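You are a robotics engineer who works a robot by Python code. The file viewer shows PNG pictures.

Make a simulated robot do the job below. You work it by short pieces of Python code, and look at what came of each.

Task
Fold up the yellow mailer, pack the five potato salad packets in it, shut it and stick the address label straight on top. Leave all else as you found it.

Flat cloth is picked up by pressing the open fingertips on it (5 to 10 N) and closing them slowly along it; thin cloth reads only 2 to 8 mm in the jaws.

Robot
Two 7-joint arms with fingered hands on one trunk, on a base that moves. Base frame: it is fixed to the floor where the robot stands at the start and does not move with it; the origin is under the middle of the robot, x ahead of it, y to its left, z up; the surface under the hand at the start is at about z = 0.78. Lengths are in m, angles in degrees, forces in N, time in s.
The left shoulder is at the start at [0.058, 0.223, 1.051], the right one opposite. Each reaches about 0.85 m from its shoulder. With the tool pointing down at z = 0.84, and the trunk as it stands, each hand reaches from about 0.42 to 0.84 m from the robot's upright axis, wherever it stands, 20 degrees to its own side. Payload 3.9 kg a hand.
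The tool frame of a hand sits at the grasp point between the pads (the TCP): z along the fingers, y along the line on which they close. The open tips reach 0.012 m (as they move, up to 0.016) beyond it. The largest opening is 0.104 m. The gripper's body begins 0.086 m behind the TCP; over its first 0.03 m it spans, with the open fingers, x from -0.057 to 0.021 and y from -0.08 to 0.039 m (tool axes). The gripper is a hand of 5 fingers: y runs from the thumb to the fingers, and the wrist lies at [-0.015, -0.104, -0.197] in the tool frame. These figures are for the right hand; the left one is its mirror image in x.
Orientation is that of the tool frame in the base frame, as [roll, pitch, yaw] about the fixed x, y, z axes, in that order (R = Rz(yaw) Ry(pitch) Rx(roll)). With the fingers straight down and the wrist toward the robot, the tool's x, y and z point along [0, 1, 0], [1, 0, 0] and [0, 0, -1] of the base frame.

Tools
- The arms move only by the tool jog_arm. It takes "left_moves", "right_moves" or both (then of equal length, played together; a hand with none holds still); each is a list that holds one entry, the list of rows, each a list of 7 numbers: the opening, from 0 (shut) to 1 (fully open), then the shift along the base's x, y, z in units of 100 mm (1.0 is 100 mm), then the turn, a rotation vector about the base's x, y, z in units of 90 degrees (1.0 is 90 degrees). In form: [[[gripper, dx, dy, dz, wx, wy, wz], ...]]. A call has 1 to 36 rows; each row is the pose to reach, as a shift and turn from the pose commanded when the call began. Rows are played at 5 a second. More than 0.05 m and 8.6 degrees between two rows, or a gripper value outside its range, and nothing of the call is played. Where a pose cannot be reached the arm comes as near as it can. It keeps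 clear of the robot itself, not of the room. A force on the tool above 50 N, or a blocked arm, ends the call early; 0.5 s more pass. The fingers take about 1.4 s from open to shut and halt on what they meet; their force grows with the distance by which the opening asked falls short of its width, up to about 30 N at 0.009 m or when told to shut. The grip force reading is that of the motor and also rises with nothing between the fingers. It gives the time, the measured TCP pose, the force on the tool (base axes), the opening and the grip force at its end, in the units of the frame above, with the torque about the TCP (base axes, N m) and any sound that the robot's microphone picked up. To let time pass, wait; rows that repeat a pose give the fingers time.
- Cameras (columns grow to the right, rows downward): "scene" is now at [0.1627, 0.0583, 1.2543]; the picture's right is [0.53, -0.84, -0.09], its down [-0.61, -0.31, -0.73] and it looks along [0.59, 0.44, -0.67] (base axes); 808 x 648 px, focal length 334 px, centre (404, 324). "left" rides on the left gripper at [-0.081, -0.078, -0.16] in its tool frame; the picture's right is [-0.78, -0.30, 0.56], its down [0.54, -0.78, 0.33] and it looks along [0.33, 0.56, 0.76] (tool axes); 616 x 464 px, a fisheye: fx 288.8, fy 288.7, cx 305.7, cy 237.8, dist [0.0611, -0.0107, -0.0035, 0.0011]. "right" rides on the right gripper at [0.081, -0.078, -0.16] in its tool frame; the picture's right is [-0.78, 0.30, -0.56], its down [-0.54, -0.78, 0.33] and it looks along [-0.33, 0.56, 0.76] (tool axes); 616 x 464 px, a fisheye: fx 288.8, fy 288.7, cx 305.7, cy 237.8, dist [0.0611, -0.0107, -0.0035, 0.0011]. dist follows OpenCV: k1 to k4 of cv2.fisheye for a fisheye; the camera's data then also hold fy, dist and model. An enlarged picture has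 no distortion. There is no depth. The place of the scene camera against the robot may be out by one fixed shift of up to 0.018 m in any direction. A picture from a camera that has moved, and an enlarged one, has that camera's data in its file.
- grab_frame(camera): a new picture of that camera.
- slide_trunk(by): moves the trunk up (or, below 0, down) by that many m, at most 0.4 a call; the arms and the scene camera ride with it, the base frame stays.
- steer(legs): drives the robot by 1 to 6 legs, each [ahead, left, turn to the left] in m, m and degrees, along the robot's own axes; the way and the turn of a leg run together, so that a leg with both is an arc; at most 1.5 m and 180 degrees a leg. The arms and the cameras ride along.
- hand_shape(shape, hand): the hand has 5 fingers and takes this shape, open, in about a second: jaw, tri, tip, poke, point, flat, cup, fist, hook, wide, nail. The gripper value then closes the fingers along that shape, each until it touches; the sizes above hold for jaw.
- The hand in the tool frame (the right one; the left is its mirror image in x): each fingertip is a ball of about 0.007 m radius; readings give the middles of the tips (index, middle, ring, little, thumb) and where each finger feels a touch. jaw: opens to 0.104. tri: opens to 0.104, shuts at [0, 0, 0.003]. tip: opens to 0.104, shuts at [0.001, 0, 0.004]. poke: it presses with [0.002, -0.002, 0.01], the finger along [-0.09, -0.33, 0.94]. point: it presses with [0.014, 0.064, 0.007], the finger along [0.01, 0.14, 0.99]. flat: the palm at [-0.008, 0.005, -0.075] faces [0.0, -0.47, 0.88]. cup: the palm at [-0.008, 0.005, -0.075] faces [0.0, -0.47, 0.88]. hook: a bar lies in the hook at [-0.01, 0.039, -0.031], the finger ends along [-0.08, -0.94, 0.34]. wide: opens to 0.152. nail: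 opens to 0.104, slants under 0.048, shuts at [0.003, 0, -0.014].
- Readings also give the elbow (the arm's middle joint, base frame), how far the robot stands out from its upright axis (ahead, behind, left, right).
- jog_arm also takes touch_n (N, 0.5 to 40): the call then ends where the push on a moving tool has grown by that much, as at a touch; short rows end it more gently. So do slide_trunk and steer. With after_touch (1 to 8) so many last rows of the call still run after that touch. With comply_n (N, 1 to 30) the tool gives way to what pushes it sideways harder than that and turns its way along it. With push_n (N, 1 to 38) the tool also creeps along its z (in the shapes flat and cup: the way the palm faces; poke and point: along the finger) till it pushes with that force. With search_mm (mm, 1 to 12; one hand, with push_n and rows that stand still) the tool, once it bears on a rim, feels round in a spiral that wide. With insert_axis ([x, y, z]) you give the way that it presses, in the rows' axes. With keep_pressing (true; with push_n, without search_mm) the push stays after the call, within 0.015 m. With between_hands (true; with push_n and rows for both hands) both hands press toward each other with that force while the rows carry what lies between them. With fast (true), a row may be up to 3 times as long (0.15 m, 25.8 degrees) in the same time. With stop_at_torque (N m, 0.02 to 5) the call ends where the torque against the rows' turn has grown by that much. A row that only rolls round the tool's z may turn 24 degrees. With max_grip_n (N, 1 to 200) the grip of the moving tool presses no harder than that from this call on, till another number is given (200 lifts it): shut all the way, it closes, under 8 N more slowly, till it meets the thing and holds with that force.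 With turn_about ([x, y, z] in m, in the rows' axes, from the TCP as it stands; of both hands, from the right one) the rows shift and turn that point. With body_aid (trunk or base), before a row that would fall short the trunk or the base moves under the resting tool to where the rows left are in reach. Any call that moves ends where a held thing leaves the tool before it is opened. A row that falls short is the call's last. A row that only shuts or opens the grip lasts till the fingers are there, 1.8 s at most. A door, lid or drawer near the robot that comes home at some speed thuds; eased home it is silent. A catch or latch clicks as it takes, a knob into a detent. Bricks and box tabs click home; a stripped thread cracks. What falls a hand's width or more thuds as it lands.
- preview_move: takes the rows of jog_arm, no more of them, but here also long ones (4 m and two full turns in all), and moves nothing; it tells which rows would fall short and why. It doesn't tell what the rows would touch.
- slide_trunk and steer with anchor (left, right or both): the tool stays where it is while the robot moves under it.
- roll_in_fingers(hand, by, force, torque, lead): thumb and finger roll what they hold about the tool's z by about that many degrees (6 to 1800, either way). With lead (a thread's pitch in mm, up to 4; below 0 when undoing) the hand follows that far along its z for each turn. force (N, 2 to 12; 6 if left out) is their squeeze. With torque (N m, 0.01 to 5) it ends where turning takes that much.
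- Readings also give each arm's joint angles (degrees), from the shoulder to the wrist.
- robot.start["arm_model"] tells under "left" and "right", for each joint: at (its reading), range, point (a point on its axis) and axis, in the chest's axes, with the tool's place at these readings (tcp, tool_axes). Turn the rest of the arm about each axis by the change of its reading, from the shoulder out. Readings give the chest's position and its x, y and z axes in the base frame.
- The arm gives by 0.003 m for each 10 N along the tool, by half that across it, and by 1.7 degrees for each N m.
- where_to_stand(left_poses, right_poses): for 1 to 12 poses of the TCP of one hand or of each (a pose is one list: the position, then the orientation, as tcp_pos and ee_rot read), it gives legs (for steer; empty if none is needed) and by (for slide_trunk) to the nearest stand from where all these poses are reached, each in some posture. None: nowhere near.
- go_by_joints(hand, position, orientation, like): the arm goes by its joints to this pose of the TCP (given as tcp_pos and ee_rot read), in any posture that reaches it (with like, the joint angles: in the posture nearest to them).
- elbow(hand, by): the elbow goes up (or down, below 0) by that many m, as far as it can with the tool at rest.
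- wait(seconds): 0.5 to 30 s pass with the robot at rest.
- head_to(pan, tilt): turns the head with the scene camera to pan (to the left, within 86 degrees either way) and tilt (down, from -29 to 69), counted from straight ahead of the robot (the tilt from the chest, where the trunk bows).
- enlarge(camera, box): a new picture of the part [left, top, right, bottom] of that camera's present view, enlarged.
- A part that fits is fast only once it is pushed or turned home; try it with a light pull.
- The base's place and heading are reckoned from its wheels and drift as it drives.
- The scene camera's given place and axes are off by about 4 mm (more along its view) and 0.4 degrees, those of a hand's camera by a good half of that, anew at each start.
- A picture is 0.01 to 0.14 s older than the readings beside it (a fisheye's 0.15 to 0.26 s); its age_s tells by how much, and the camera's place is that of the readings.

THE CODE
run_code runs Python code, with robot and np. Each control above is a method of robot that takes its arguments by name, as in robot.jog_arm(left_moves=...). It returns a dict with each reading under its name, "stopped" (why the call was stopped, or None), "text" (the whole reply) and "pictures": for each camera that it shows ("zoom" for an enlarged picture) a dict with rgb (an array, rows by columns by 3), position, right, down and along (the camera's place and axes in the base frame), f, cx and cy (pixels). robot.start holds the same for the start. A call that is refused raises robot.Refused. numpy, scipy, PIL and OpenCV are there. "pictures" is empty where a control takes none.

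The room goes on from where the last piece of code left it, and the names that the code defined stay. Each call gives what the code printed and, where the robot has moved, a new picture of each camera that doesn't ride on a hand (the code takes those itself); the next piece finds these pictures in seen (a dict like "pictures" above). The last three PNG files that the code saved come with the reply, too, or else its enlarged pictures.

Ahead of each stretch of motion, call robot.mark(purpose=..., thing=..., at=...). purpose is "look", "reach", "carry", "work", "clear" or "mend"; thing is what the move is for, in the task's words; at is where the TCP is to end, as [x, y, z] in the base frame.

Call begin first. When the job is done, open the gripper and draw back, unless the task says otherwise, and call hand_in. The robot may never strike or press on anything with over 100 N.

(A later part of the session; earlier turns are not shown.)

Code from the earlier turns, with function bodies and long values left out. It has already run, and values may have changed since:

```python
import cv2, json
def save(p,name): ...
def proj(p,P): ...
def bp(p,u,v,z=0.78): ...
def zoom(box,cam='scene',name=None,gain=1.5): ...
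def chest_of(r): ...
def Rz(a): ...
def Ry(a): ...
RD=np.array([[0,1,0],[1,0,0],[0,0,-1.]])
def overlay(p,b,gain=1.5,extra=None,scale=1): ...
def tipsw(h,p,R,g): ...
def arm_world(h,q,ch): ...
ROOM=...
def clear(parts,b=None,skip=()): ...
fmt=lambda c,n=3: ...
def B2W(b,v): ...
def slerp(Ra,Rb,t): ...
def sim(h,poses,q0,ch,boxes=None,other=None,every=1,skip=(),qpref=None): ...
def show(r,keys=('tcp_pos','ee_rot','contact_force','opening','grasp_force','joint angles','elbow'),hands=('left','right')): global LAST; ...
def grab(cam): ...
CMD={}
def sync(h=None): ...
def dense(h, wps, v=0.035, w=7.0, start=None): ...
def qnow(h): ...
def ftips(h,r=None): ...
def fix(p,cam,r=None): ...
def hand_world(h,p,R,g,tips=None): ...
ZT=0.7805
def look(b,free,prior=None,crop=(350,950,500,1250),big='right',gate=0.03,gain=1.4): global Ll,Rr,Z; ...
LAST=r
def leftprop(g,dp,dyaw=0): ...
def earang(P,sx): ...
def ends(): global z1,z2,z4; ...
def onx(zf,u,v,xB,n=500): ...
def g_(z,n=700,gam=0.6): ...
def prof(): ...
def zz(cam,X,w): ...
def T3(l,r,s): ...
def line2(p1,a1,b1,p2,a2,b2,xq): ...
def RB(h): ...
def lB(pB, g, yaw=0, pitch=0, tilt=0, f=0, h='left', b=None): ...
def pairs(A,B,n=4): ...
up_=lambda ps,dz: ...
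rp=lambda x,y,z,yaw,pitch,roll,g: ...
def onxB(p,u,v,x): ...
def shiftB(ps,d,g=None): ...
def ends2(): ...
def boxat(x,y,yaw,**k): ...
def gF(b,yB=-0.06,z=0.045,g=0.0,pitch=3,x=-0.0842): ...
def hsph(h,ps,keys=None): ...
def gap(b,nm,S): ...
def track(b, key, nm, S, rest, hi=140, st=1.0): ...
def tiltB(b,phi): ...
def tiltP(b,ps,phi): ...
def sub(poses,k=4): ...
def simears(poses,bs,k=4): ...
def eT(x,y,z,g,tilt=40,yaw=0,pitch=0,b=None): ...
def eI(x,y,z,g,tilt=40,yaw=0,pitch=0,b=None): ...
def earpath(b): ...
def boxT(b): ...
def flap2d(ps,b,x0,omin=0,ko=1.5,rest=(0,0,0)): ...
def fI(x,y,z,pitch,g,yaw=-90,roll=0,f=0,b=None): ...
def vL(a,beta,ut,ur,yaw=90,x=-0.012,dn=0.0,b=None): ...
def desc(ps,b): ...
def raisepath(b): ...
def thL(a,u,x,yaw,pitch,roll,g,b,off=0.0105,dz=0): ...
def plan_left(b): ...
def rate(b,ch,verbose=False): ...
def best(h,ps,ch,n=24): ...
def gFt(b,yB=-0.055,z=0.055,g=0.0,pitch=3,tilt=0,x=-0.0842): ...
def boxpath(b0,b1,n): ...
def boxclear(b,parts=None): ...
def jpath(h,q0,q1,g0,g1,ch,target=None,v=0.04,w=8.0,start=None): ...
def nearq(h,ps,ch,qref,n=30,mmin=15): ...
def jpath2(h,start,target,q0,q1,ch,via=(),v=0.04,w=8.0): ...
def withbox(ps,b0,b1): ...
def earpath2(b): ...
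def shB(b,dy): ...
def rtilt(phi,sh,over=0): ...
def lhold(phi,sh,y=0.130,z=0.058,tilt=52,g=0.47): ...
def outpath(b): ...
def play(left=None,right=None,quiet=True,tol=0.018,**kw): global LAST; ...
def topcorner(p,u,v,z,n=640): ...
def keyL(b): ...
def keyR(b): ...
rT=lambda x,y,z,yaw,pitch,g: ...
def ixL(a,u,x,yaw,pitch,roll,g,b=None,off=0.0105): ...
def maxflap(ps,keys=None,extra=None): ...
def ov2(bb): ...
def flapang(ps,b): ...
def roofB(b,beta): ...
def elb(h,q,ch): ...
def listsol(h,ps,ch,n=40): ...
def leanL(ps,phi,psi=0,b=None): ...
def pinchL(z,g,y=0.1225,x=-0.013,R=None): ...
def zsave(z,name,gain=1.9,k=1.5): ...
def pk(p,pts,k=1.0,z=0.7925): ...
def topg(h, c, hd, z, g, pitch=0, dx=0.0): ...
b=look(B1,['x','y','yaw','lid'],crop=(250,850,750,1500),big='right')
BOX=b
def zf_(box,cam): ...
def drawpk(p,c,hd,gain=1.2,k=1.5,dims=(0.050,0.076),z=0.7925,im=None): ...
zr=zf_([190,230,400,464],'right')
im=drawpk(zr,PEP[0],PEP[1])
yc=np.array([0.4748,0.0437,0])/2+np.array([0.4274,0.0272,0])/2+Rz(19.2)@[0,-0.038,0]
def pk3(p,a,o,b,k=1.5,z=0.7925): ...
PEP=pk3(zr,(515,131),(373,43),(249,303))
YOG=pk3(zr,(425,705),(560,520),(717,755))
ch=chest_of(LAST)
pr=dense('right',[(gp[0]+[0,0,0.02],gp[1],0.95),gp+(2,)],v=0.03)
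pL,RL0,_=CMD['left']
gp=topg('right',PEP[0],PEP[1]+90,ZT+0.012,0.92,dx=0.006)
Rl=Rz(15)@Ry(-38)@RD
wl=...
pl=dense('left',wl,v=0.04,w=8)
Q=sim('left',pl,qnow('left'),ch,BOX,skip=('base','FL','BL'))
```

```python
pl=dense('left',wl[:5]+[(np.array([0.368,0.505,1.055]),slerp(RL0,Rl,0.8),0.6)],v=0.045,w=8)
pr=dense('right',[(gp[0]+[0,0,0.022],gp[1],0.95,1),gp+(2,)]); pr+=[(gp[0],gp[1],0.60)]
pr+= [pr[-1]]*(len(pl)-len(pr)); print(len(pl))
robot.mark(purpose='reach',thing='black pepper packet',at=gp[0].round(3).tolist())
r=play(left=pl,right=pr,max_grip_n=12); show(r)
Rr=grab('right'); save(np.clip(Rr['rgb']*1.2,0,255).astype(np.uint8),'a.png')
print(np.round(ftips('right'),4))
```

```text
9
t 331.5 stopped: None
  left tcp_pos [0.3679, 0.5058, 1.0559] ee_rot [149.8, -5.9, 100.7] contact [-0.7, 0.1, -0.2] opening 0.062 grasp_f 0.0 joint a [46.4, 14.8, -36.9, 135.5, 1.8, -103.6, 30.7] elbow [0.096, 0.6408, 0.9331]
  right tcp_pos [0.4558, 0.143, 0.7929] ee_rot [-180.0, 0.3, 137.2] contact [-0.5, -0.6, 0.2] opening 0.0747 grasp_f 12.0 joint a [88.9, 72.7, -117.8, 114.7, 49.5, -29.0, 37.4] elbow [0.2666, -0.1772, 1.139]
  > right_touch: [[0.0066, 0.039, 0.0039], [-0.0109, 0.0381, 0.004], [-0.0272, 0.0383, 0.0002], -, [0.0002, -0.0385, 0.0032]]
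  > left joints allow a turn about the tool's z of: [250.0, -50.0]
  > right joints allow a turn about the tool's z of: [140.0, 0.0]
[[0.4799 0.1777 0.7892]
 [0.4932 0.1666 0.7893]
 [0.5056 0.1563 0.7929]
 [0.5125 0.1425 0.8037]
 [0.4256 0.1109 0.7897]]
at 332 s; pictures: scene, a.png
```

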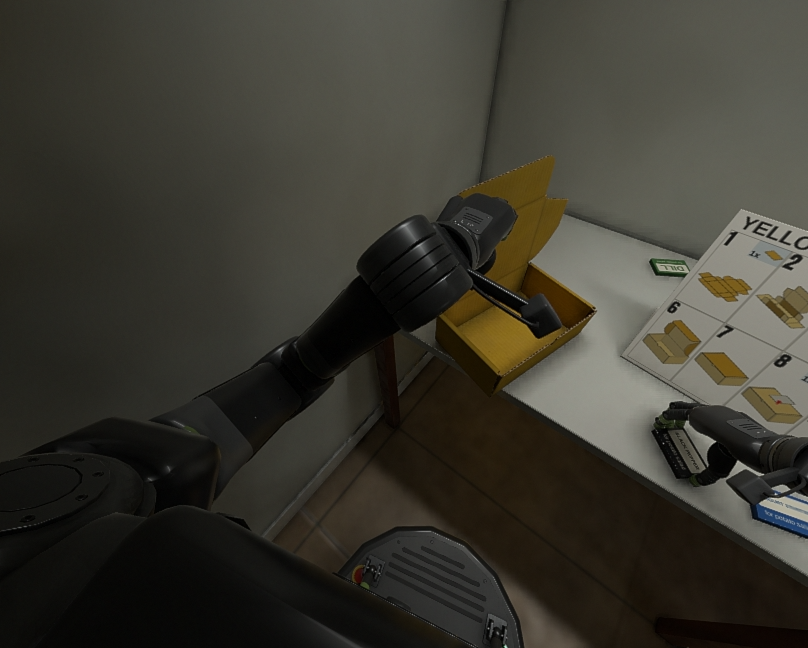

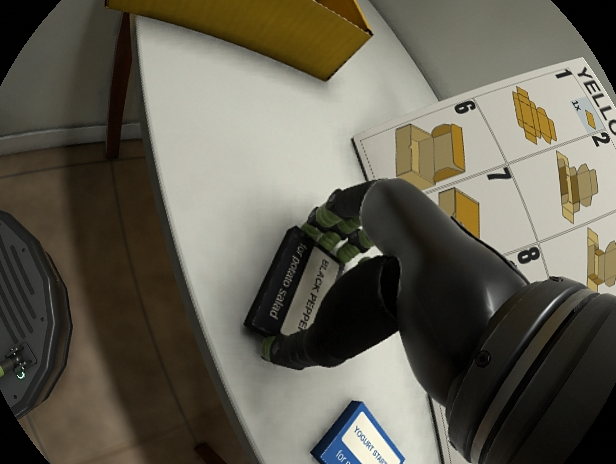

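```python
b=look(dict(BOX,x=0.505,y=0.463,yaw=76),['x','y','yaw','lid','F'],crop=(250,850,750,1500),big='left')
print(np.round([B2W(b,(sx*0.083,0.126,0)) for sx in (-1,1)],3))
```

```text
sfit {'x': '0.4874±0.6', 'y': '0.4763±0.5', 'yaw': '75.9±0.2', 'lid': '0.1±0.4', 'F': '818.5±4.8'} n [160, 253, 99] med 0.8 in2mm 72%
left [[0.007, 0.087, 0.288], [0.023, 0.095, 0.289], [0.036, 0.104, 0.294], [0.047, 0.112, 0.308], [-0.012, 0.153, 0.251]]
right [[-0.291, -0.065, 0.006], [-0.299, -0.081, 0.006], [-0.306, -0.096, 0.01], [-0.318, -0.106, 0.021], [-0.369, -0.029, 0.007]]
[[0.345 0.426 0.783]
 [0.385 0.587 0.783]]
at 332 s; pictures: a.png, b.png
```

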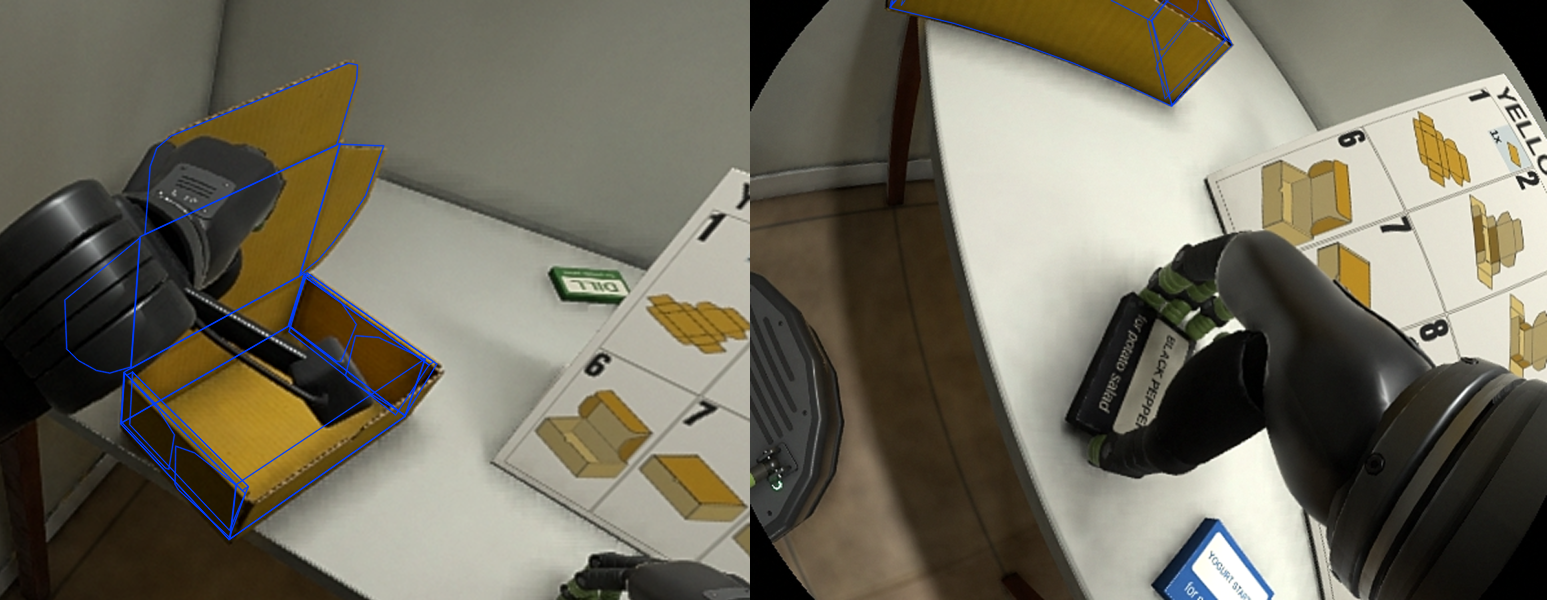

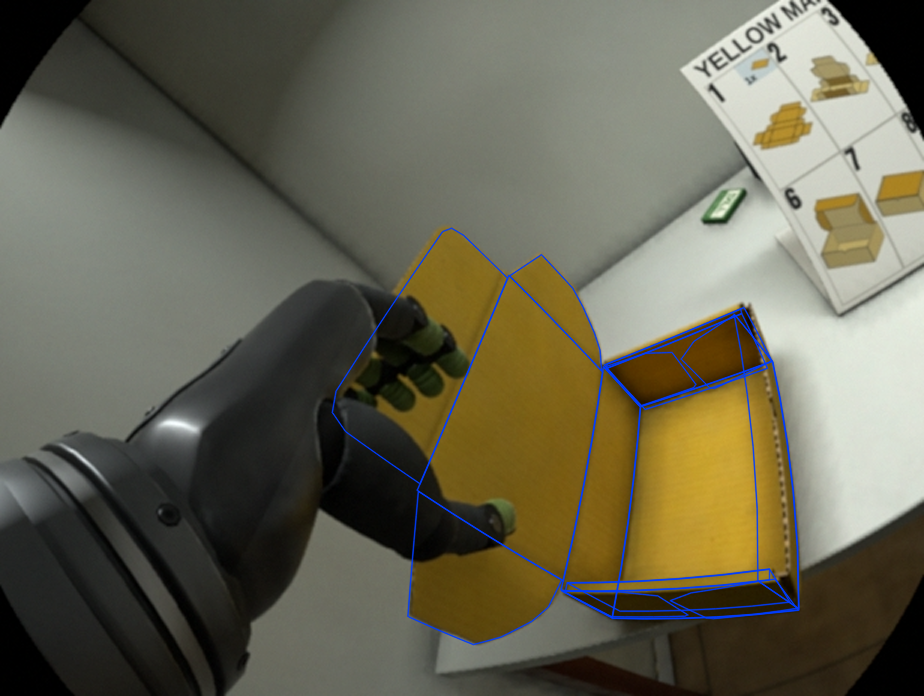

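```python
BOX=dict(b,F=85); ch=chest_of(LAST)
def inbox(h,xB,yB,z,g,rel=0,dx=0.006,pitch=0): return topg(h,B2W(BOX,(xB,yB,0)),BOX['yaw']+rel,z,g,pitch=pitch,dx=dx)
g_=None if False else g_
GH=0.60
p0,R0,_=CMD['right']
pe=inbox('right',0.002,0.048,0.7957,GH)
wr=[(p0+[0,0,0.02],R0,GH,1),(p0+[0,0.01,0.055],Rz(3)@R0,GH,1),topg('right',(0.465,0.24),58,0.895,GH),topg('right',(0.452,0.39),72,0.91,GH),inbox('right',-0.012,0.048,0.895,GH),inbox('right',0.002,0.048,0.855,GH),inbox('right',0.002,0.048,0.81,GH),pe+(2,)]
pr=dense('right',wr,v=0.045,w=8); print(len(pr))
oth={**hand_world('left',*CMD['left']),**arm_world('left',qnow('left'),ch)}
Q=sim('right',pr,qnow('right'),ch,BOX,other=oth,skip=('base','table'))
print(fmt(clear(hand_world('right',pe[0],pe[1],0.86),BOX,('base','table')),5))
```

```text
16
0 [0.457 0.144 0.812] e0 [  92   73 -118  116   54  -31   34] m28 | lit/card:65 ring/card:68 mid/card:80 idx/card:93 | other upper/cam:271
1 [0.457 0.154 0.848] e0 [  98   74 -118  118   64  -35   26] m26 | lit/card:84 ring/card:86 mid/card:96 idx/card:108 | other cam/cam:251
2 [0.459 0.183 0.863] e0 [ 100   69 -116  117   67  -36   26] m27 | lit/card:92 ring/card:94 mid/card:104 idx/card:117 | other cam/cam:226
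3 [0.462 0.211 0.879] e0 [ 101   65 -115  116   70  -38   25] m28 | lit/card:100 ring/card:102 mid/card:113 idx/F:124 | other cam/cam:203
4 [0.465 0.24  0.895] e0 [ 103   60 -114  114   73  -39   24] m30 | idx/F:101 mid/F:106 lit/card:108 ring/card:110 | other cam/cam:181
5 [0.462 0.277 0.899] e0 [ 102   54 -113  112   75  -39   24] m32 | idx/F:69 mid/F:73 ring/F:77 lit/F:89 | other cam/cam:156
6 [0.458 0.315 0.903] e0 [ 102   48 -112  108   77  -39   23] m35 | idx/F:41 mid/F:43 ring/F:47 lit/F:62 | other cam/cam:134
7 [0.455 0.353 0.906] e0 [ 102   42 -110  105   80  -39   20] m37 | mid/F:30 idx/F:31 ring/F:34 lit/F:51 | other cam/cam:115
8 [0.452 0.39  0.91 ] e0 [ 101   36 -109  100   84  -39   17] m38 | mid/F:47 idx/F:48 ring/F:50 thumb/F:52 | other cam/cam:100
9 [0.445 0.419 0.905] e0 [ 100   31 -109   97   83  -38   18] m38 | thumb/F:33 mid/F:65 idx/F:66 ring/F:67 | other cam/cam:92
10 [0.439 0.449 0.9  ] e0 [  99   26 -108   93   83  -38   18] m39 | thumb/F:28 ring/lid:72 idx/sL:72 idx/iL:72 | other cam/thumb:67
11 [0.432 0.478 0.895] e0 [  98   21 -108   89   84  -38   17] m39 | thumb/F:40 ring/lid:44 mid/lid:45 idx/lid:45 | other cam/thumb:41
12 [0.436 0.491 0.855] e0 [  93   18 -109   84   82  -35   17] m38 | ring/lid:30 mid/lid:30 idx/lid:30 ring/B:30 | other cam/thumb:40
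13 [0.436 0.491 0.81 ] e0 [  89   16 -111   80   78  -31   17] m36 | ring/B:29 mid/B:30 idx/B:30 lit/B:30 | other cam/thumb:60
14 [0.436 0.491 0.803] e0 [  88   16 -111   80   78  -31   17] m36 | ring/B:29 mid/B:30 idx/B:30 lit/B:30 | other cam/thumb:64
15 [0.436 0.491 0.796] e0 [  87   16 -112   79   78  -30   17] m35 | ring/B:29 mid/B:29 idx/B:30 lit/B:30 | other cam/thumb:69
ring/B:21 mid/B:21 idx/B:21 lit/B:23 thumb/F:25
at 332 s; pictures: none, as the robot has not moved
```

```python
robot.mark(purpose='carry',thing='black pepper packet',at=pe[0].round(3).tolist())
r=play(right=pr); show(r)
if not r['stopped']:
    robot.mark(purpose='clear',thing='black pepper packet',at=inbox('right',0.0,0.048,0.89,0.88)[0].round(3).tolist())
    r=play(right=[(pe[0],pe[1],0.88)]); show(r)
Rr=grab('right'); Ll=grab('left'); save(np.hstack([overlay(Rr,BOX,1.2),overlay(Ll,BOX,1.3)]),'a.png')
```

```text
t 335.7 stopped: None
  left tcp_pos [0.368, 0.5077, 1.0548] ee_rot [149.7, -5.7, 100.7] contact [1.1, -0.6, -0.3] opening 0.0619 grasp_f 0.0 joint a [46.5, 15.1, -37.3, 135.6, 1.9, -103.6, 31.2] elbow [0.0995, 0.6397, 0.9355]
  right tcp_pos [0.4337, 0.4907, 0.7954] ee_rot [-179.8, 0.2, 165.5] contact [-0.2, 0.8, 1.5] opening 0.0747 grasp_f 11.7 joint a [86.6, 16.7, -110.6, 80.7, 74.8, -31.0, 18.7] elbow [0.3826, 0.1115, 1.1107]
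  > right_touch: [[0.0073, 0.0394, 0.0038], [-0.0112, 0.0391, 0.0053], [-0.0273, 0.0389, 0.0], -, [0.0004, -0.0389, 0.0035]]
  > right joints allow a turn about the tool's z of: [70.0, 0.0]
t 337.2 stopped: None
  left tcp_pos [0.368, 0.5076, 1.0549] ee_rot [149.7, -5.7, 100.7] contact [0.6, 0.2, -0.9] opening 0.0619 grasp_f 0.1 joint a [46.6, 15.1, -37.3, 135.6, 1.9, -103.6, 31.2] elbow [0.0995, 0.6397, 0.9355]
  right tcp_pos [0.4339, 0.4905, 0.7952] ee_rot [-179.9, 0.2, 165.5] contact [-0.1, -0.2, 0.1] opening 0.0938 grasp_f 0.0 joint a [86.6, 16.7, -110.6, 80.7, 74.8, -31.0, 18.7] elbow [0.3826, 0.1115, 1.1107]
  > left_mean force: [-0.03, 0.07, -0.16]
  > right_mean force: [0.14, 0.22, 0.41]
  > right joints allow a turn about the tool's z of: [70.0, 0.0]
at 337 s; pictures: scene, a.png
```

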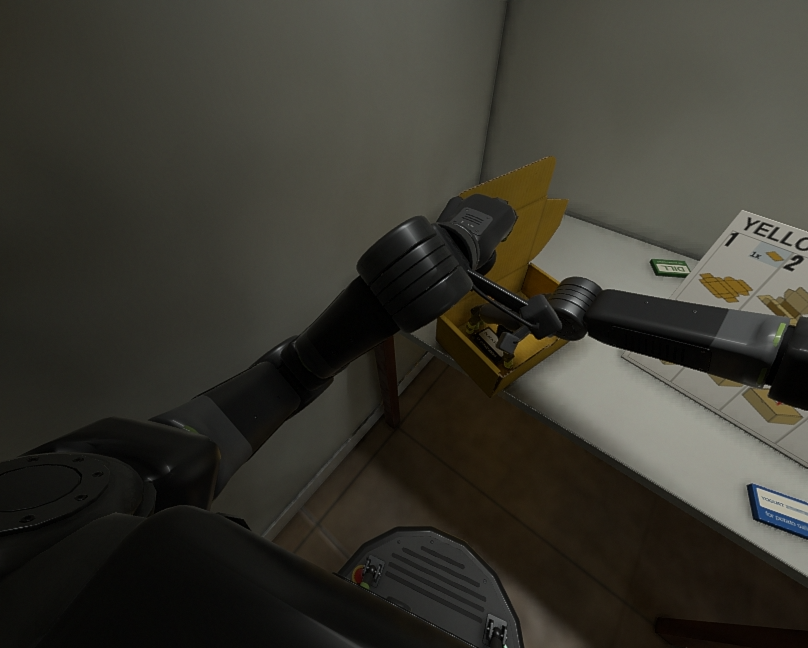

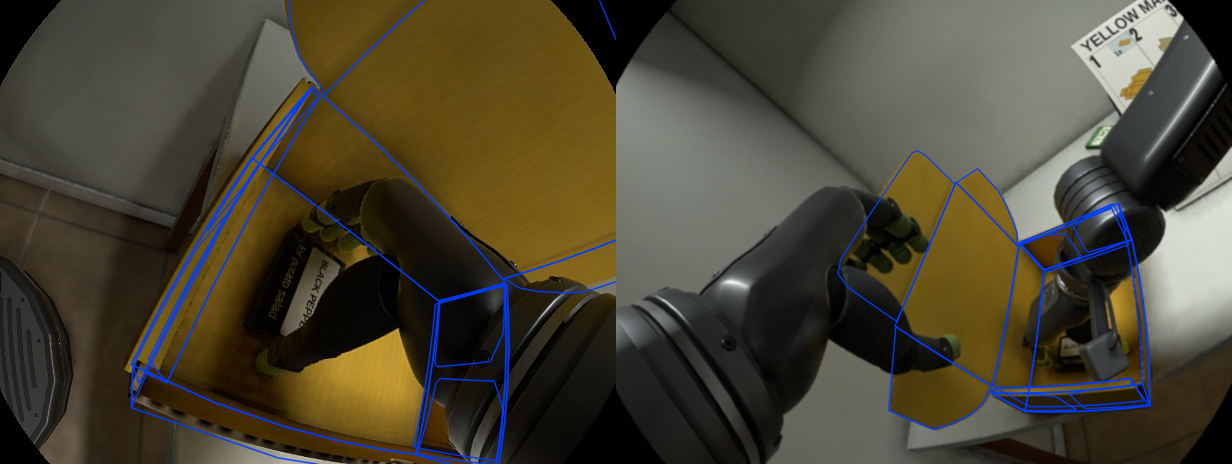

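```python
gy=topg('right',YOG[0],YOG[1],ZT+0.012,0.72,dx=0.008)
wr=[(pe[0]+[0,0,0.045],pe[1],0.88,1),(pe[0]+[0,0,0.09],pe[1],0.84,1),inbox('right',-0.025,0.04,0.91,0.76),topg('right',(0.452,0.36),68,0.915,0.72),topg('right',(0.462,0.15),38,0.885,0.72),topg('right',(0.467,0.04),23,0.85,0.72),(gy[0]+[0,0,0.025],gy[1],0.72),gy+(2,)]
pr=dense('right',wr,v=0.047,w=8.3); print(len(pr))
Q=sim('right',pr,qnow('right'),ch,BOX,other=oth,skip=('base','table'),every=2)
```

```text
17
0 [0.436 0.491 0.841] e0 [  91   17 -109   83   80  -35   17] m38 | ring/B:20 mid/B:21 idx/B:21 ring/lid:23 | other cam/thumb:45
2 [0.437 0.463 0.91 ] e0 [  98   24 -106   91   85  -40   15] m41 | thumb/F:39 ring/lid:53 mid/lid:54 idx/lid:54 | other cam/thumb:53
4 [0.447 0.394 0.913] e0 [ 101   35 -108  101   81  -40   21] m39 | mid/F:56 thumb/F:57 idx/F:58 ring/F:58 | other cam/cam:91
6 [0.454 0.318 0.909] e0 [ 102   48 -111  110   73  -41   30] m34 | idx/F:42 mid/F:43 ring/F:48 lit/F:65 | other cam/cam:121
8 [0.458 0.234 0.897] e0 [ 103   61 -113  118   64  -43   39] m26 | idx/F:105 lit/card:111 ring/card:111 mid/F:112 | other cam/cam:167
10 [0.462 0.15  0.885] e0 [ 102   75 -115  123   58  -45   43] m21 | ring/card:94 lit/card:95 mid/card:102 idx/card:113 | other cam/cam:220
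12 [0.465 0.077 0.862] e0 [ 100   85 -117  122   53  -43   45] m22 | ring/card:74 lit/card:77 mid/card:80 idx/card:89 | other upper/cam:271
14 [0.466 0.011 0.818] e0 [  96   91 -121  118   45  -37   51] m26 | ring/card:47 mid/card:52 lit/card:52 idx/card:59 | other upper/cam:271
16 [0.466 0.011 0.792] e0 [  94   89 -124  116   39  -33   57] m23 | ring/card:39 lit/card:40 mid/card:46 idx/card:53 | other upper/cam:271
at 337 s; pictures: none, as the robot has not moved
```

```python
robot.mark(purpose='reach',thing='yogurt starter packet',at=gy[0].round(3).tolist())
r=play(right=pr)
print(r['stopped'],r['right_contact_force'])
r=play(right=[(gy[0],gy[1],0.38)]); show(r)
Rr=grab('right'); save(cv2.resize(np.clip(Rr['rgb']*1.2,0,255).astype(np.uint8),None,fx=1.5,fy=1.5),'a.png')
```

```text
None [0.7, -0.8, 0.6]
t 343.4 stopped: None
  left tcp_pos [0.3662, 0.5049, 1.055] ee_rot [149.6, -5.8, 100.6] contact [0.4, 1.3, 0.3] opening 0.0619 grasp_f 0.1 joint a [45.7, 15.5, -37.4, 135.4, 1.7, -102.7, 31.4] elbow [0.0898, 0.6387, 0.9385]
  right tcp_pos [0.4667, 0.0095, 0.7934] ee_rot [179.8, 0.4, 109.3] contact [-1.0, 0.3, 0.3] opening 0.0441 grasp_f 11.9 joint a [84.0, 88.5, -114.6, 115.0, 37.7, -32.9, 57.8] elbow [0.1939, -0.2241, 1.1483]
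  > left_mean force: [0.07, -0.18, 0.09]
  > right_mean force: [-0.02, -0.14, 0.04]
  > right_touch: [[0.0068, 0.0247, 0.003], [-0.0116, 0.0243, 0.0047], [-0.027, 0.0232, 0.0022], -, [0.0001, -0.0269, 0.0029]]
  > right joints allow a turn about the tool's z of: [140.0, -10.0]
at 343 s; pictures: scene, a.png
```

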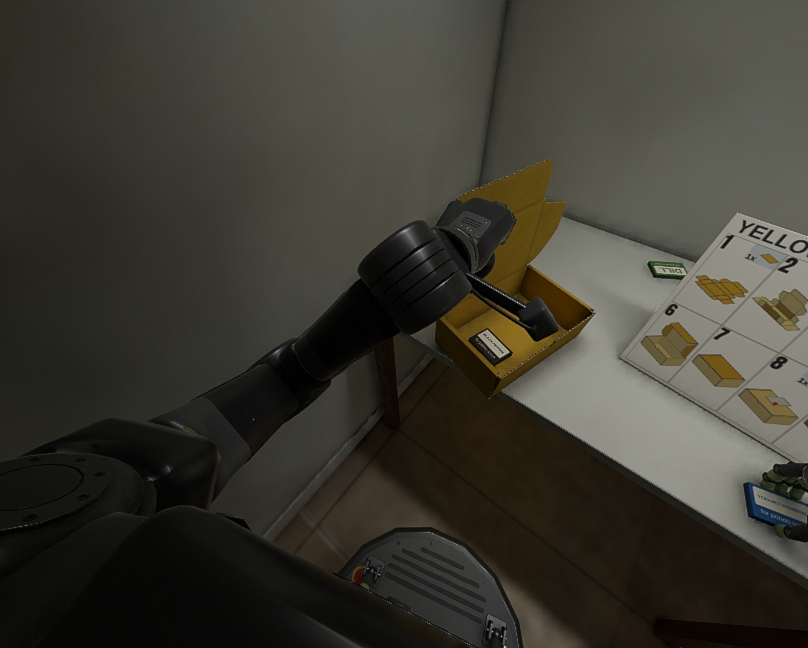

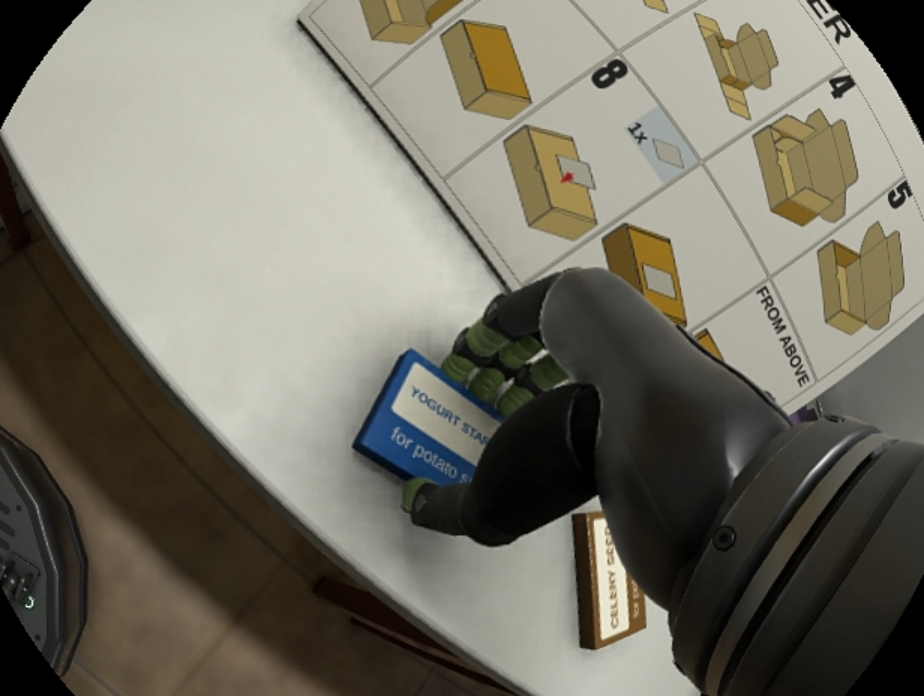

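```python
zc=zf_([365,330,455,445],'right'); zsave(zc,'b.png',1.4,1.2)
ye=inbox('right',0.002,-0.050,0.7962,0.38,dx=0.008); GH=0.38
wr=[(gy[0]+[0,0,0.02],gy[1],GH,1),(gy[0]+[0,0.015,0.055],Rz(3)@gy[1],GH,1),topg('right',(0.475,0.15),40,0.885,GH),topg('right',(0.50,0.33),66,0.91,GH),inbox('right',-0.015,-0.05,0.895,GH,dx=0.008),inbox('right',0.002,-0.05,0.855,GH,dx=0.008),inbox('right',0.002,-0.05,0.81,GH,dx=0.008),ye+(2,)]
pr=dense('right',wr,v=0.047,w=8.3); print(len(pr))
Q=sim('right',pr,qnow('right'),ch,BOX,other=oth,skip=('base','table'),every=2)
```

```text
16
0 [0.466 0.011 0.812] e0 [  87   91 -113  117   44  -36   52] m27 | ring/card:59 lit/card:61 mid/card:64 idx/card:70 | other upper/cam:271
2 [0.469 0.067 0.86 ] e0 [  91   87 -108  121   55  -43   41] m23 | ring/card:83 lit/card:83 mid/card:89 idx/card:97 | other upper/cam:271
4 [0.475 0.15  0.885] e0 [  94   75 -105  119   62  -45   36] m25 | lit/card:93 ring/card:95 mid/card:103 idx/card:113 | other cam/cam:229
6 [0.488 0.24  0.898] e0 [  95   60 -104  111   71  -44   26] m33 | lit/card:93 ring/card:96 idx/F:104 mid/card:106 | other cam/cam:184
8 [0.5  0.33 0.91] e0 [  96   45 -102   98   84  -43   10] m45 | idx/F:39 mid/F:40 ring/F:45 lit/F:59 | other cam/cam:155
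10 [0.516 0.411 0.9  ] e0 [  93   30 -100   81   92  -43   -2] m47 | thumb/F:26 ring/sR:50 ring/iR:50 lit/sR:51 | other cam/idx:114
12 [0.529 0.468 0.855] e0 [ 86  18 -98  64  97 -42 -13] m41 | lit/sR:27 lit/iR:27 ring/lid:33 mid/lid:34 | other cam/idx:81
14 [0.529 0.468 0.803] e0 [ 81  16 -98  59  96 -38 -17] m39 | lit/sR:22 lit/iR:22 palm/sR:27 palm/iR:27 | other cam/idx:111
15 [0.529 0.468 0.796] e0 [ 80  16 -98  59  96 -38 -18] m39 | lit/sR:21 lit/iR:21 palm/sR:23 palm/iR:23 | other cam/idx:116
at 343 s; pictures: b.png
```

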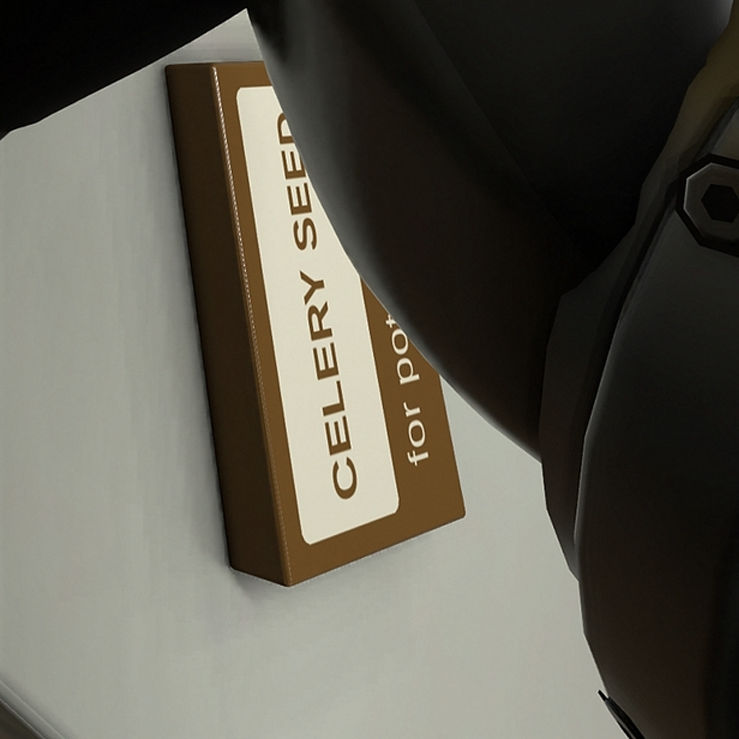

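```python
CEL=pk3(zc,(466,515),(289,586),(214,63),k=1.2)
robot.mark(purpose='carry',thing='yogurt starter packet',at=ye[0].round(3).tolist())
r=play(right=pr); print(r['stopped'],r['right_contact_force'],r['right_tcp_pos'],r['right_opening'])
if not r['stopped']:
    robot.mark(purpose='clear',thing='yogurt starter packet',at=(ye[0]+[0,0,0.1]).round(3).tolist())
    r=play(right=[(ye[0],ye[1],0.66)]); show(r)
Rr=grab('right'); Ll=grab('left'); save(np.hstack([overlay(Rr,BOX,1.2),overlay(Ll,BOX,1.3)]),'a.png')
```

```text
centre [ 0.492  -0.1299  0.7925] sides 0.0522 0.0784 heading -46.9 -46.6
None [-0.3, 0.1, 0.7] [0.527, 0.4673, 0.7976] 0.0441
t 349.0 stopped: None
  left tcp_pos [0.3672, 0.5061, 1.0552] ee_rot [149.7, -5.7, 100.8] contact [0.0, 0.8, 0.0] opening 0.0619 grasp_f 0.1 joint a [45.6, 15.5, -37.6, 135.5, 1.6, -102.8, 31.4] elbow [0.0898, 0.6387, 0.9385]
  right tcp_pos [0.527, 0.4669, 0.7973] ee_rot [179.9, 0.1, 165.8] contact [0.4, -0.2, -0.6] opening 0.0698 grasp_f 0.0 joint a [79.3, 16.8, -97.7, 59.8, 94.9, -37.3, -17.2] elbow [0.3728, 0.1069, 1.0817]
  > left_mean force: [-0.25, -0.16, 0.1]
  > right_mean force: [0.09, -0.03, 0.38]
  > right joints allow a turn about the tool's z of: [0.0, -30.0]
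at 349 s; pictures: scene, a.png
```

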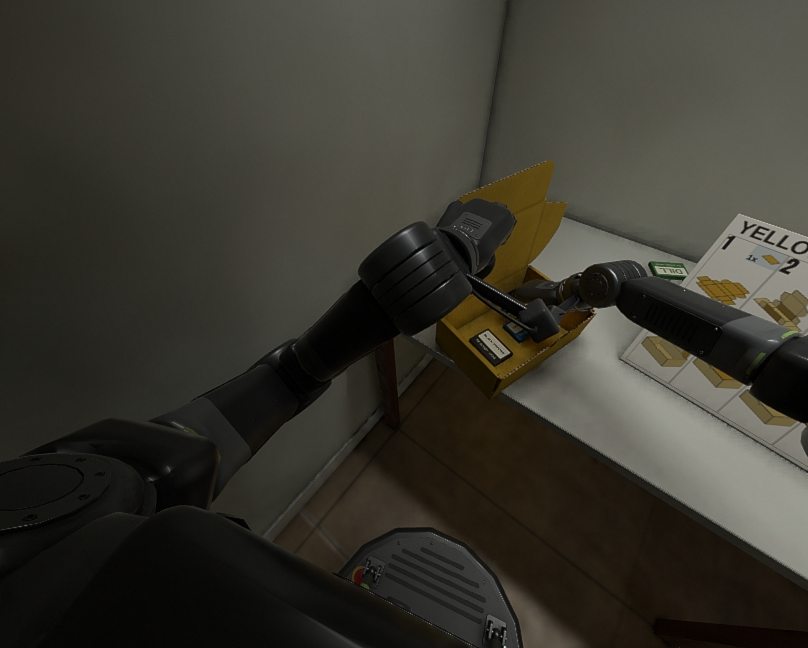

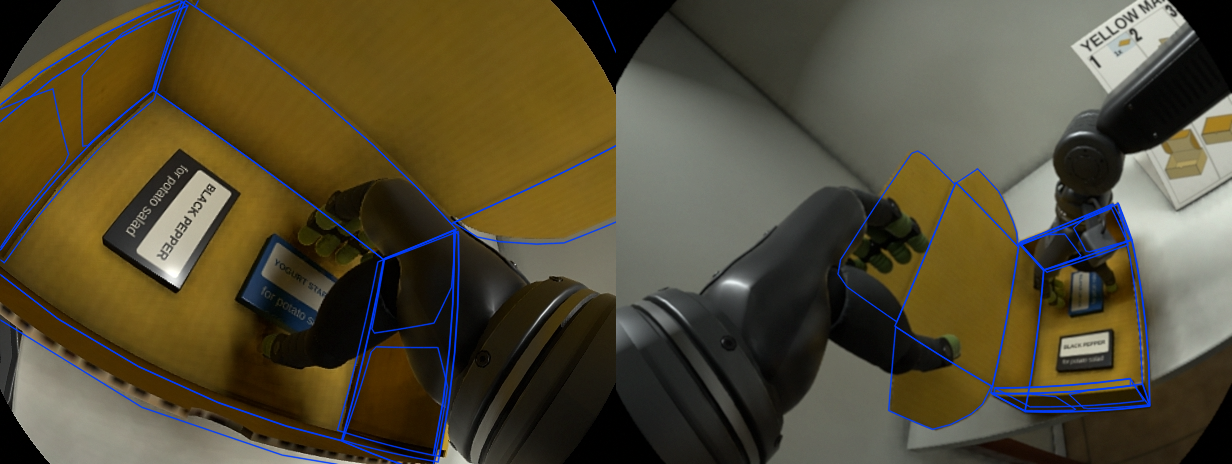

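```python
gc=topg('right',CEL[0],CEL[1],ZT+0.012,0.74,dx=0.008)
wr=[(ye[0]+[0,0,0.045],ye[1],0.66,1),(ye[0]+[0,0,0.09],ye[1],0.66,1),topg('right',(0.512,0.42),68,0.912,0.66),topg('right',(0.49,0.31),48,0.915,0.68),topg('right',(0.47,0.10),5,0.895,0.72),topg('right',(0.482,-0.075),-33,0.862,0.74),(gc[0]+[0,0,0.03],gc[1],0.74),gc+(2,)]
pr=dense('right',wr,v=0.047,w=8.4); print(len(pr))
Q=sim('right',pr,qnow('right'),ch,BOX,other=oth,skip=('base','table'),every=2)
ce=inbox('right',0.002,-0.050,0.7957+0.0122,0.38,dx=0.008); GH=0.38
wr2=[(gc[0]+[0,0,0.025],gc[1],GH,1),(gc[0]+[-0.005,0.02,0.06],Rz(7)@gc[1],GH,1),topg('right',(0.47,0.10),5,0.895,GH),topg('right',(0.49,0.31),52,0.912,GH),inbox('right',-0.015,-0.05,0.897,GH,dx=0.008),inbox('right',0.002,-0.05,0.86,GH,dx=0.008),inbox('right',0.002,-0.05,0.822,GH,dx=0.008),ce+(2,)]
pr2=dense('right',wr2,v=0.047,w=8.4,start=gc); print(len(pr2))
Q=sim('right',pr2,Q[-1],ch,BOX,other=oth,skip=('base','table'),every=3)
```

```text
22
0 [0.529 0.468 0.841] e0 [ 84  18 -97  63  96 -41 -14] m41 | lit/iR:26 lit/sR:27 ring/B:28 ring/lid:28 | other cam/idx:87
2 [0.52  0.444 0.899] e0 [ 92  24 -99  75  92 -44  -1] m47 | thumb/F:33 ring/sR:51 ring/iR:51 lit/sR:53 | other cam/idx:83
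4 [0.505 0.383 0.913] e0 [  97   35 -104   92   80  -43   22] m43 | thumb/F:51 mid/F:54 ring/F:54 ring/sR:56 | other cam/idx:113
6 [0.49  0.31  0.915] e0 [ 100   47 -107  107   66  -48   44] m37 | idx/F:48 mid/F:53 ring/F:60 ring/FR:70 | other cam/cam:131
8 [0.483 0.24  0.908] e0 [ 100   58 -108  117   56  -54   59] m27 | ring/card:94 lit/card:96 mid/card:101 idx/F:103 | other cam/cam:151
10 [0.477 0.17  0.902] e0 [ 100   68 -109  124   50  -61   70] m20 | ring/card:92 mid/card:96 lit/card:97 idx/card:102 | other cam/cam:183
12 [0.47  0.1   0.895] e0 [ 100   77 -110  128   46  -66   78] m16 | ring/card:92 mid/card:93 idx/card:96 lit/card:100 | other cam/cam:224
14 [0.475 0.03  0.882] e0 [  98   84 -111  126   43  -69   84] m18 | idx/card:79 mid/card:80 ring/card:83 lit/card:95 | other upper/cam:271
16 [ 0.48  -0.04   0.869] e0 [  97   90 -112  122   42  -72   91] m22 | idx/card:65 mid/card:70 ring/card:76 lit/card:91 | other upper/cam:271
18 [ 0.49  -0.1    0.842] e0 [  95   90 -114  114   41  -72   99] m30 | idx/card:42 mid/card:51 ring/card:64 lit/card:84 | other upper/cam:271
20 [ 0.498 -0.124  0.808] e0 [  92   87 -117  107   41  -69  106] m30 | idx/card:26 mid/card:42 ring/card:59 lit/card:79 | other upper/cam:271
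21 [ 0.498 -0.124  0.792] e0 [  91   86 -119  106   39  -67  109] m28 | idx/card:22 mid/card:39 ring/card:56 palm/card:74 | other upper/cam:271
22
0 [ 0.498 -0.124  0.818] e0 [  93   88 -117  108   41  -70  105] m30 | idx/card:36 mid/card:50 ring/card:65 thumb/card:75 | other upper/cam:271
3 [ 0.485 -0.036  0.867] e0 [  98   89 -113  121   42  -71   91] m23 | idx/card:74 mid/card:79 ring/card:85 lit/card:97 | other upper/cam:271
6 [0.474 0.066 0.888] e0 [  99   81 -111  127   44  -68   81] m17 | mid/card:100 idx/card:101 ring/card:101 lit/card:108 | other cam/cam:252
9 [0.477 0.17  0.901] e0 [ 100   68 -110  123   50  -59   68] m21 | ring/card:104 lit/card:107 mid/card:109 idx/card:115 | other cam/cam:185
12 [0.487 0.275 0.909] e0 [ 101   53 -109  112   63  -48   48] m32 | idx/F:81 mid/F:89 ring/F:98 mid/FR:102 | other cam/cam:144
15 [0.507 0.381 0.905] e0 [  99   35 -108   91   84  -40   17] m39 | thumb/F:37 mid/F:37 ring/F:39 idx/F:40 | other cam/idx:123
18 [0.529 0.468 0.86 ] e0 [  89   18 -102   64  100  -40  -14] m41 | lit/sR:28 lit/iR:28 ring/lid:33 mid/lid:34 | other cam/idx:79
21 [0.529 0.468 0.808] e0 [  83   16 -102   60  100  -37  -17] m39 | lit/sR:23 lit/iR:23 lit/oR:29 lit/BR:30 | other cam/idx:107
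at 349 s; pictures: none, as the robot has not moved
```

```python
robot.mark(purpose='reach',thing='celery seed packet',at=gc[0].round(3).tolist())
r=play(right=pr); print(r['stopped'],r['right_contact_force'])
Rr=grab('right'); im=drawpk(Rr,CEL[0],CEL[1],dims=(0.052,0.078)); save(im,'a.png')
if not r['stopped'] and abs(r['right_contact_force'][2])<4:
    r=play(right=[(gc[0],gc[1],0.38)]); show(r)
```

```text
[right is [-3. -2.  2.] mm off its aim]
None [0.4, 0.5, 0.6]
  [right is [-3. -2.  2.] mm off its aim]
t 356.0 stopped: None
  left tcp_pos [0.3668, 0.5068, 1.0551] ee_rot [149.7, -5.8, 100.6] contact [-0.7, 0.7, -1.1] opening 0.0619 grasp_f 0.0 joint a [45.4, 15.6, -37.4, 135.4, 1.7, -102.4, 31.4] elbow [0.0867, 0.6428, 0.9353]
  right tcp_pos [0.4944, -0.126, 0.794] ee_rot [-180.0, 0.1, 43.4] contact [0.0, 0.3, 0.4] opening 0.0446 grasp_f 11.9 joint a [79.8, 86.0, -108.2, 105.3, 38.7, -66.2, 108.1] elbow [0.205, -0.2196, 1.1457]
  > left_mean force: [0.02, 0.21, 0.02]
  > right_mean force: [-0.02, 0.14, 0.19]
  > right_touch: [[0.0059, 0.025, 0.0036], [-0.0109, 0.0241, 0.0041], [-0.0282, 0.023, 0.0018], -, [0.0011, -0.0269, 0.0018]]
  > right joints allow a turn about the tool's z of: [100.0, -50.0]
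at 356 s; pictures: scene, a.png
```

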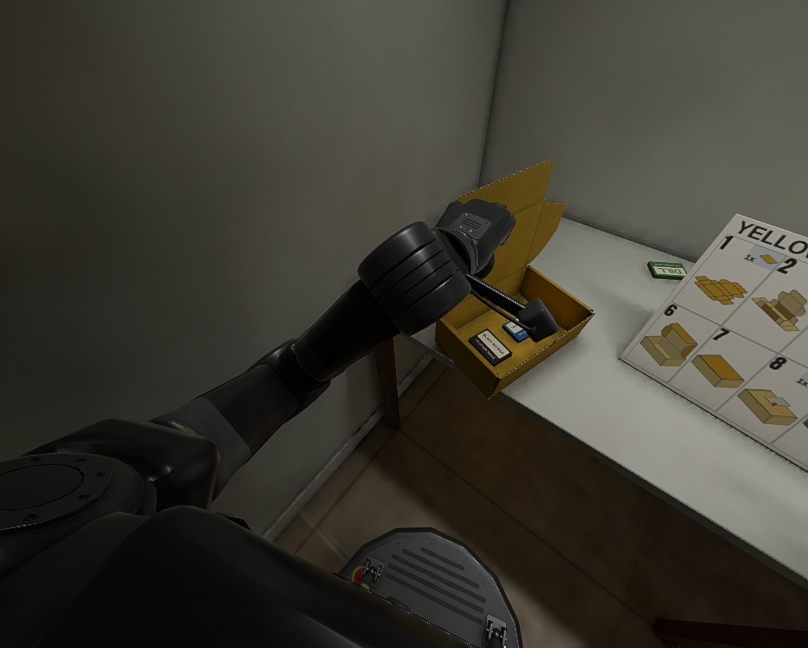

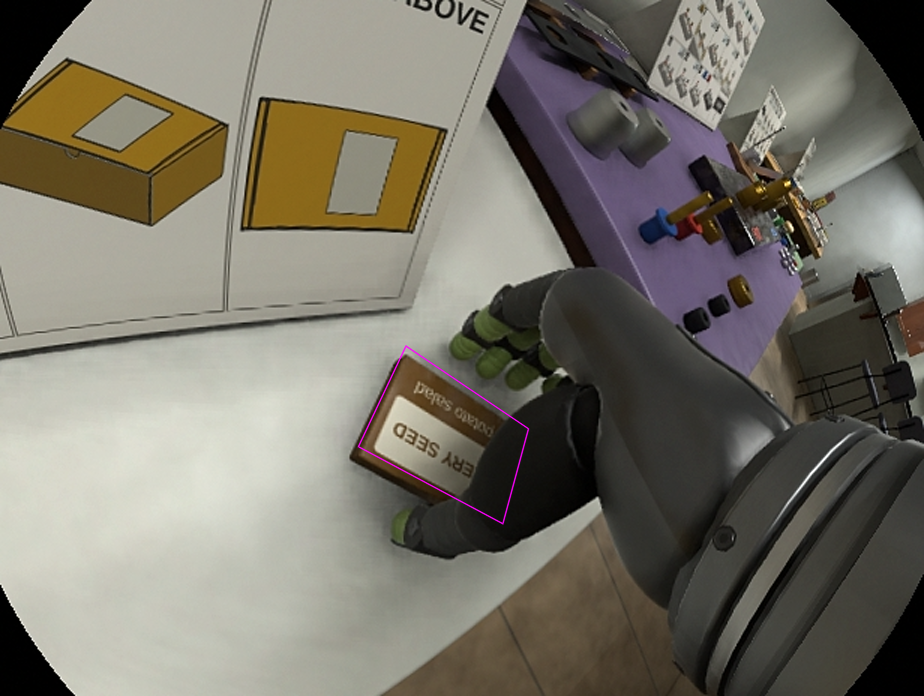

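```python
zc2=zoom([130,20,330,190],'right'); zsave(zc2,'a.png',1.1,1.5)
c0,c1,c2=ROOM['card']; print(c0,c1,c2)
p=fix(zc2,'right'); e1=(c1-c0)/np.linalg.norm(c1-c0); e2=c2-c0; e2=e2-(e2@e1)*e1; e2/=np.linalg.norm(e2)
U,V=np.meshgrid(np.arange(0.24,0.43,0.0002),np.arange(0.17,0.0,-0.0002))
uv=proj(p,c0+U[...,None]*e1+V[...,None]*e2).astype(np.float32)
save(cv2.remap(p['rgb'],uv[...,0],uv[...,1],cv2.INTER_CUBIC),'b.png')
```

```text
[0.587  0.2814 0.7862] [ 0.5588 -0.1323  0.7862] [0.743 0.273 1.045]
at 356 s; pictures: a.png, b.png
```

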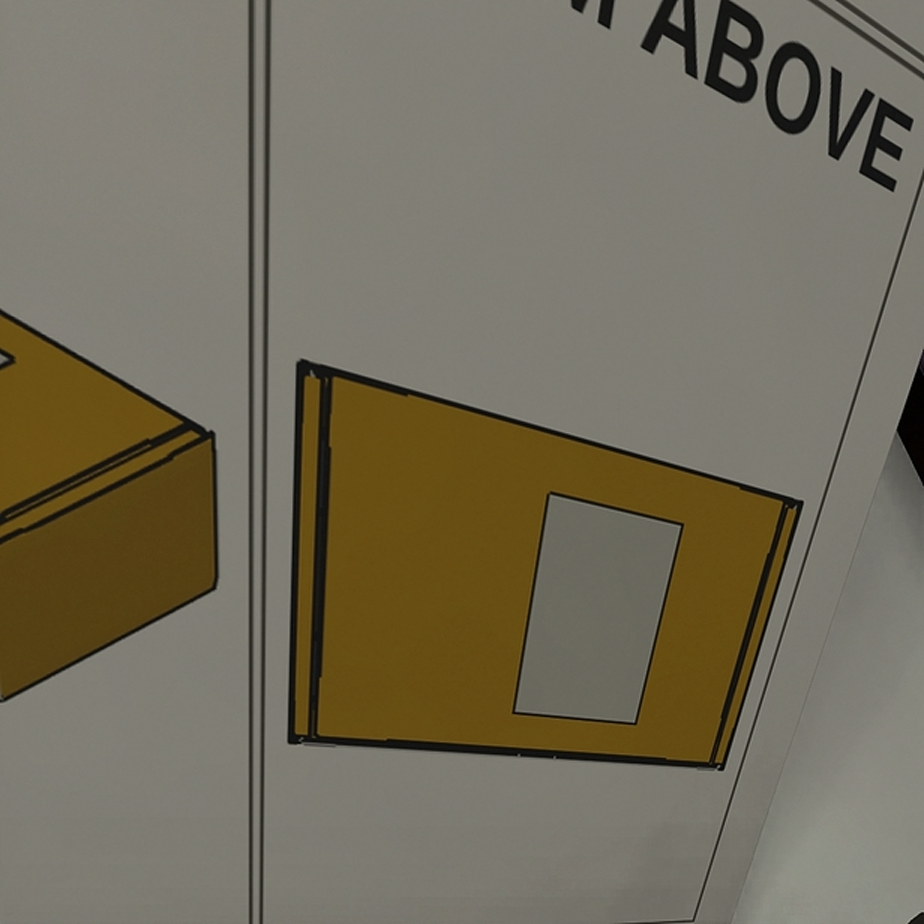

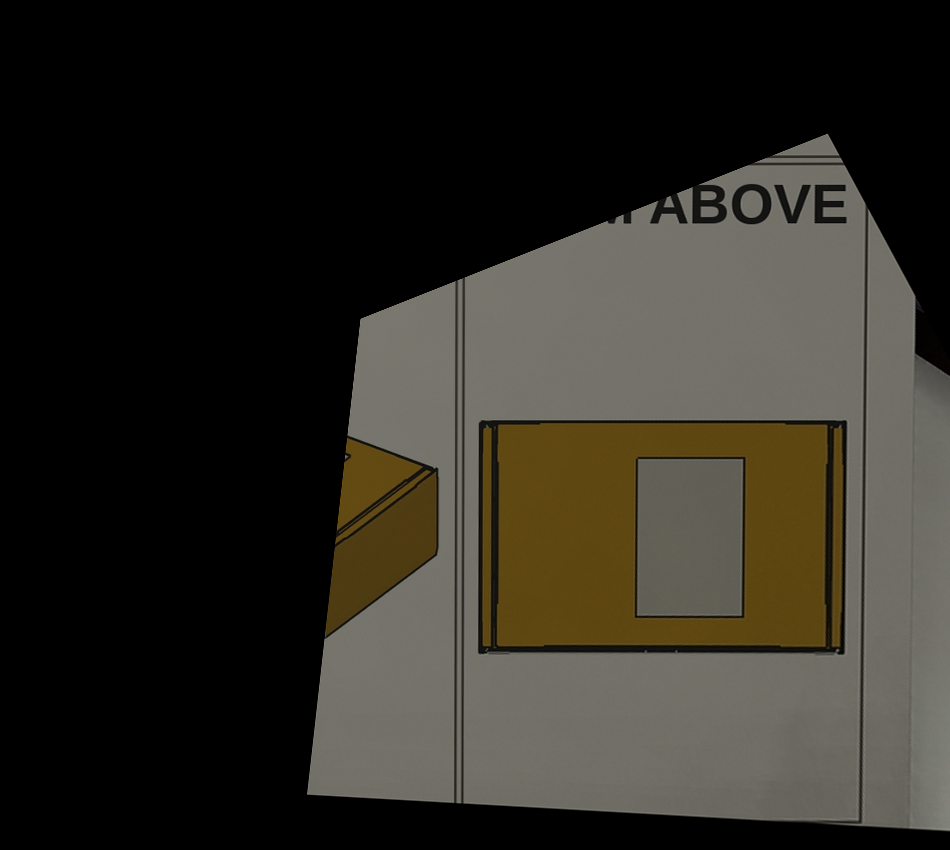

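```python
LABEL_OFF=-0.019
robot.mark(purpose='carry',thing='celery seed packet',at=ce[0].round(3).tolist())
r=play(right=pr2); print(r['stopped'],r['right_contact_force'],r['right_tcp_pos'],r['right_opening'])
if not r['stopped']:
    robot.mark(purpose='clear',thing='celery seed packet',at=(ce[0]+[0,0,0.1]).round(3).tolist())
    r=play(right=[(ce[0],ce[1],0.66)]); show(r)
Rr=grab('right'); Ll=grab('left'); save(np.hstack([overlay(Rr,BOX,1.2),overlay(Ll,BOX,1.3)]),'a.png')
zd=zf_([630,240,710,300],'scene'); zsave(zd,'b.png',1.4,1.0)
```

```text
None [-1.1, 0.2, 0.4] [0.5297, 0.4656, 0.8074] 0.044
t 362.9 stopped: None
  left tcp_pos [0.3682, 0.5073, 1.0562] ee_rot [149.8, -5.7, 100.7] contact [0.1, -0.1, -0.4] opening 0.0619 grasp_f 0.0 joint a [45.4, 15.5, -37.6, 135.5, 1.5, -102.6, 31.4] elbow [0.0901, 0.6403, 0.9367]
  right tcp_pos [0.529, 0.4654, 0.8077] ee_rot [179.8, 0.1, 165.8] contact [-0.3, 0.2, -0.5] opening 0.0692 grasp_f 0.0 joint a [78.7, 17.6, -94.5, 60.8, 92.4, -39.7, -16.8] elbow [0.371, 0.1031, 1.0827]
  > left_mean force: [-0.03, 0.16, -0.01]
  > right_mean force: [-0.09, 0.23, 0.26]
  > right joints allow a turn about the tool's z of: [120.0, -40.0]
at 363 s; pictures: scene, a.png, b.png
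```

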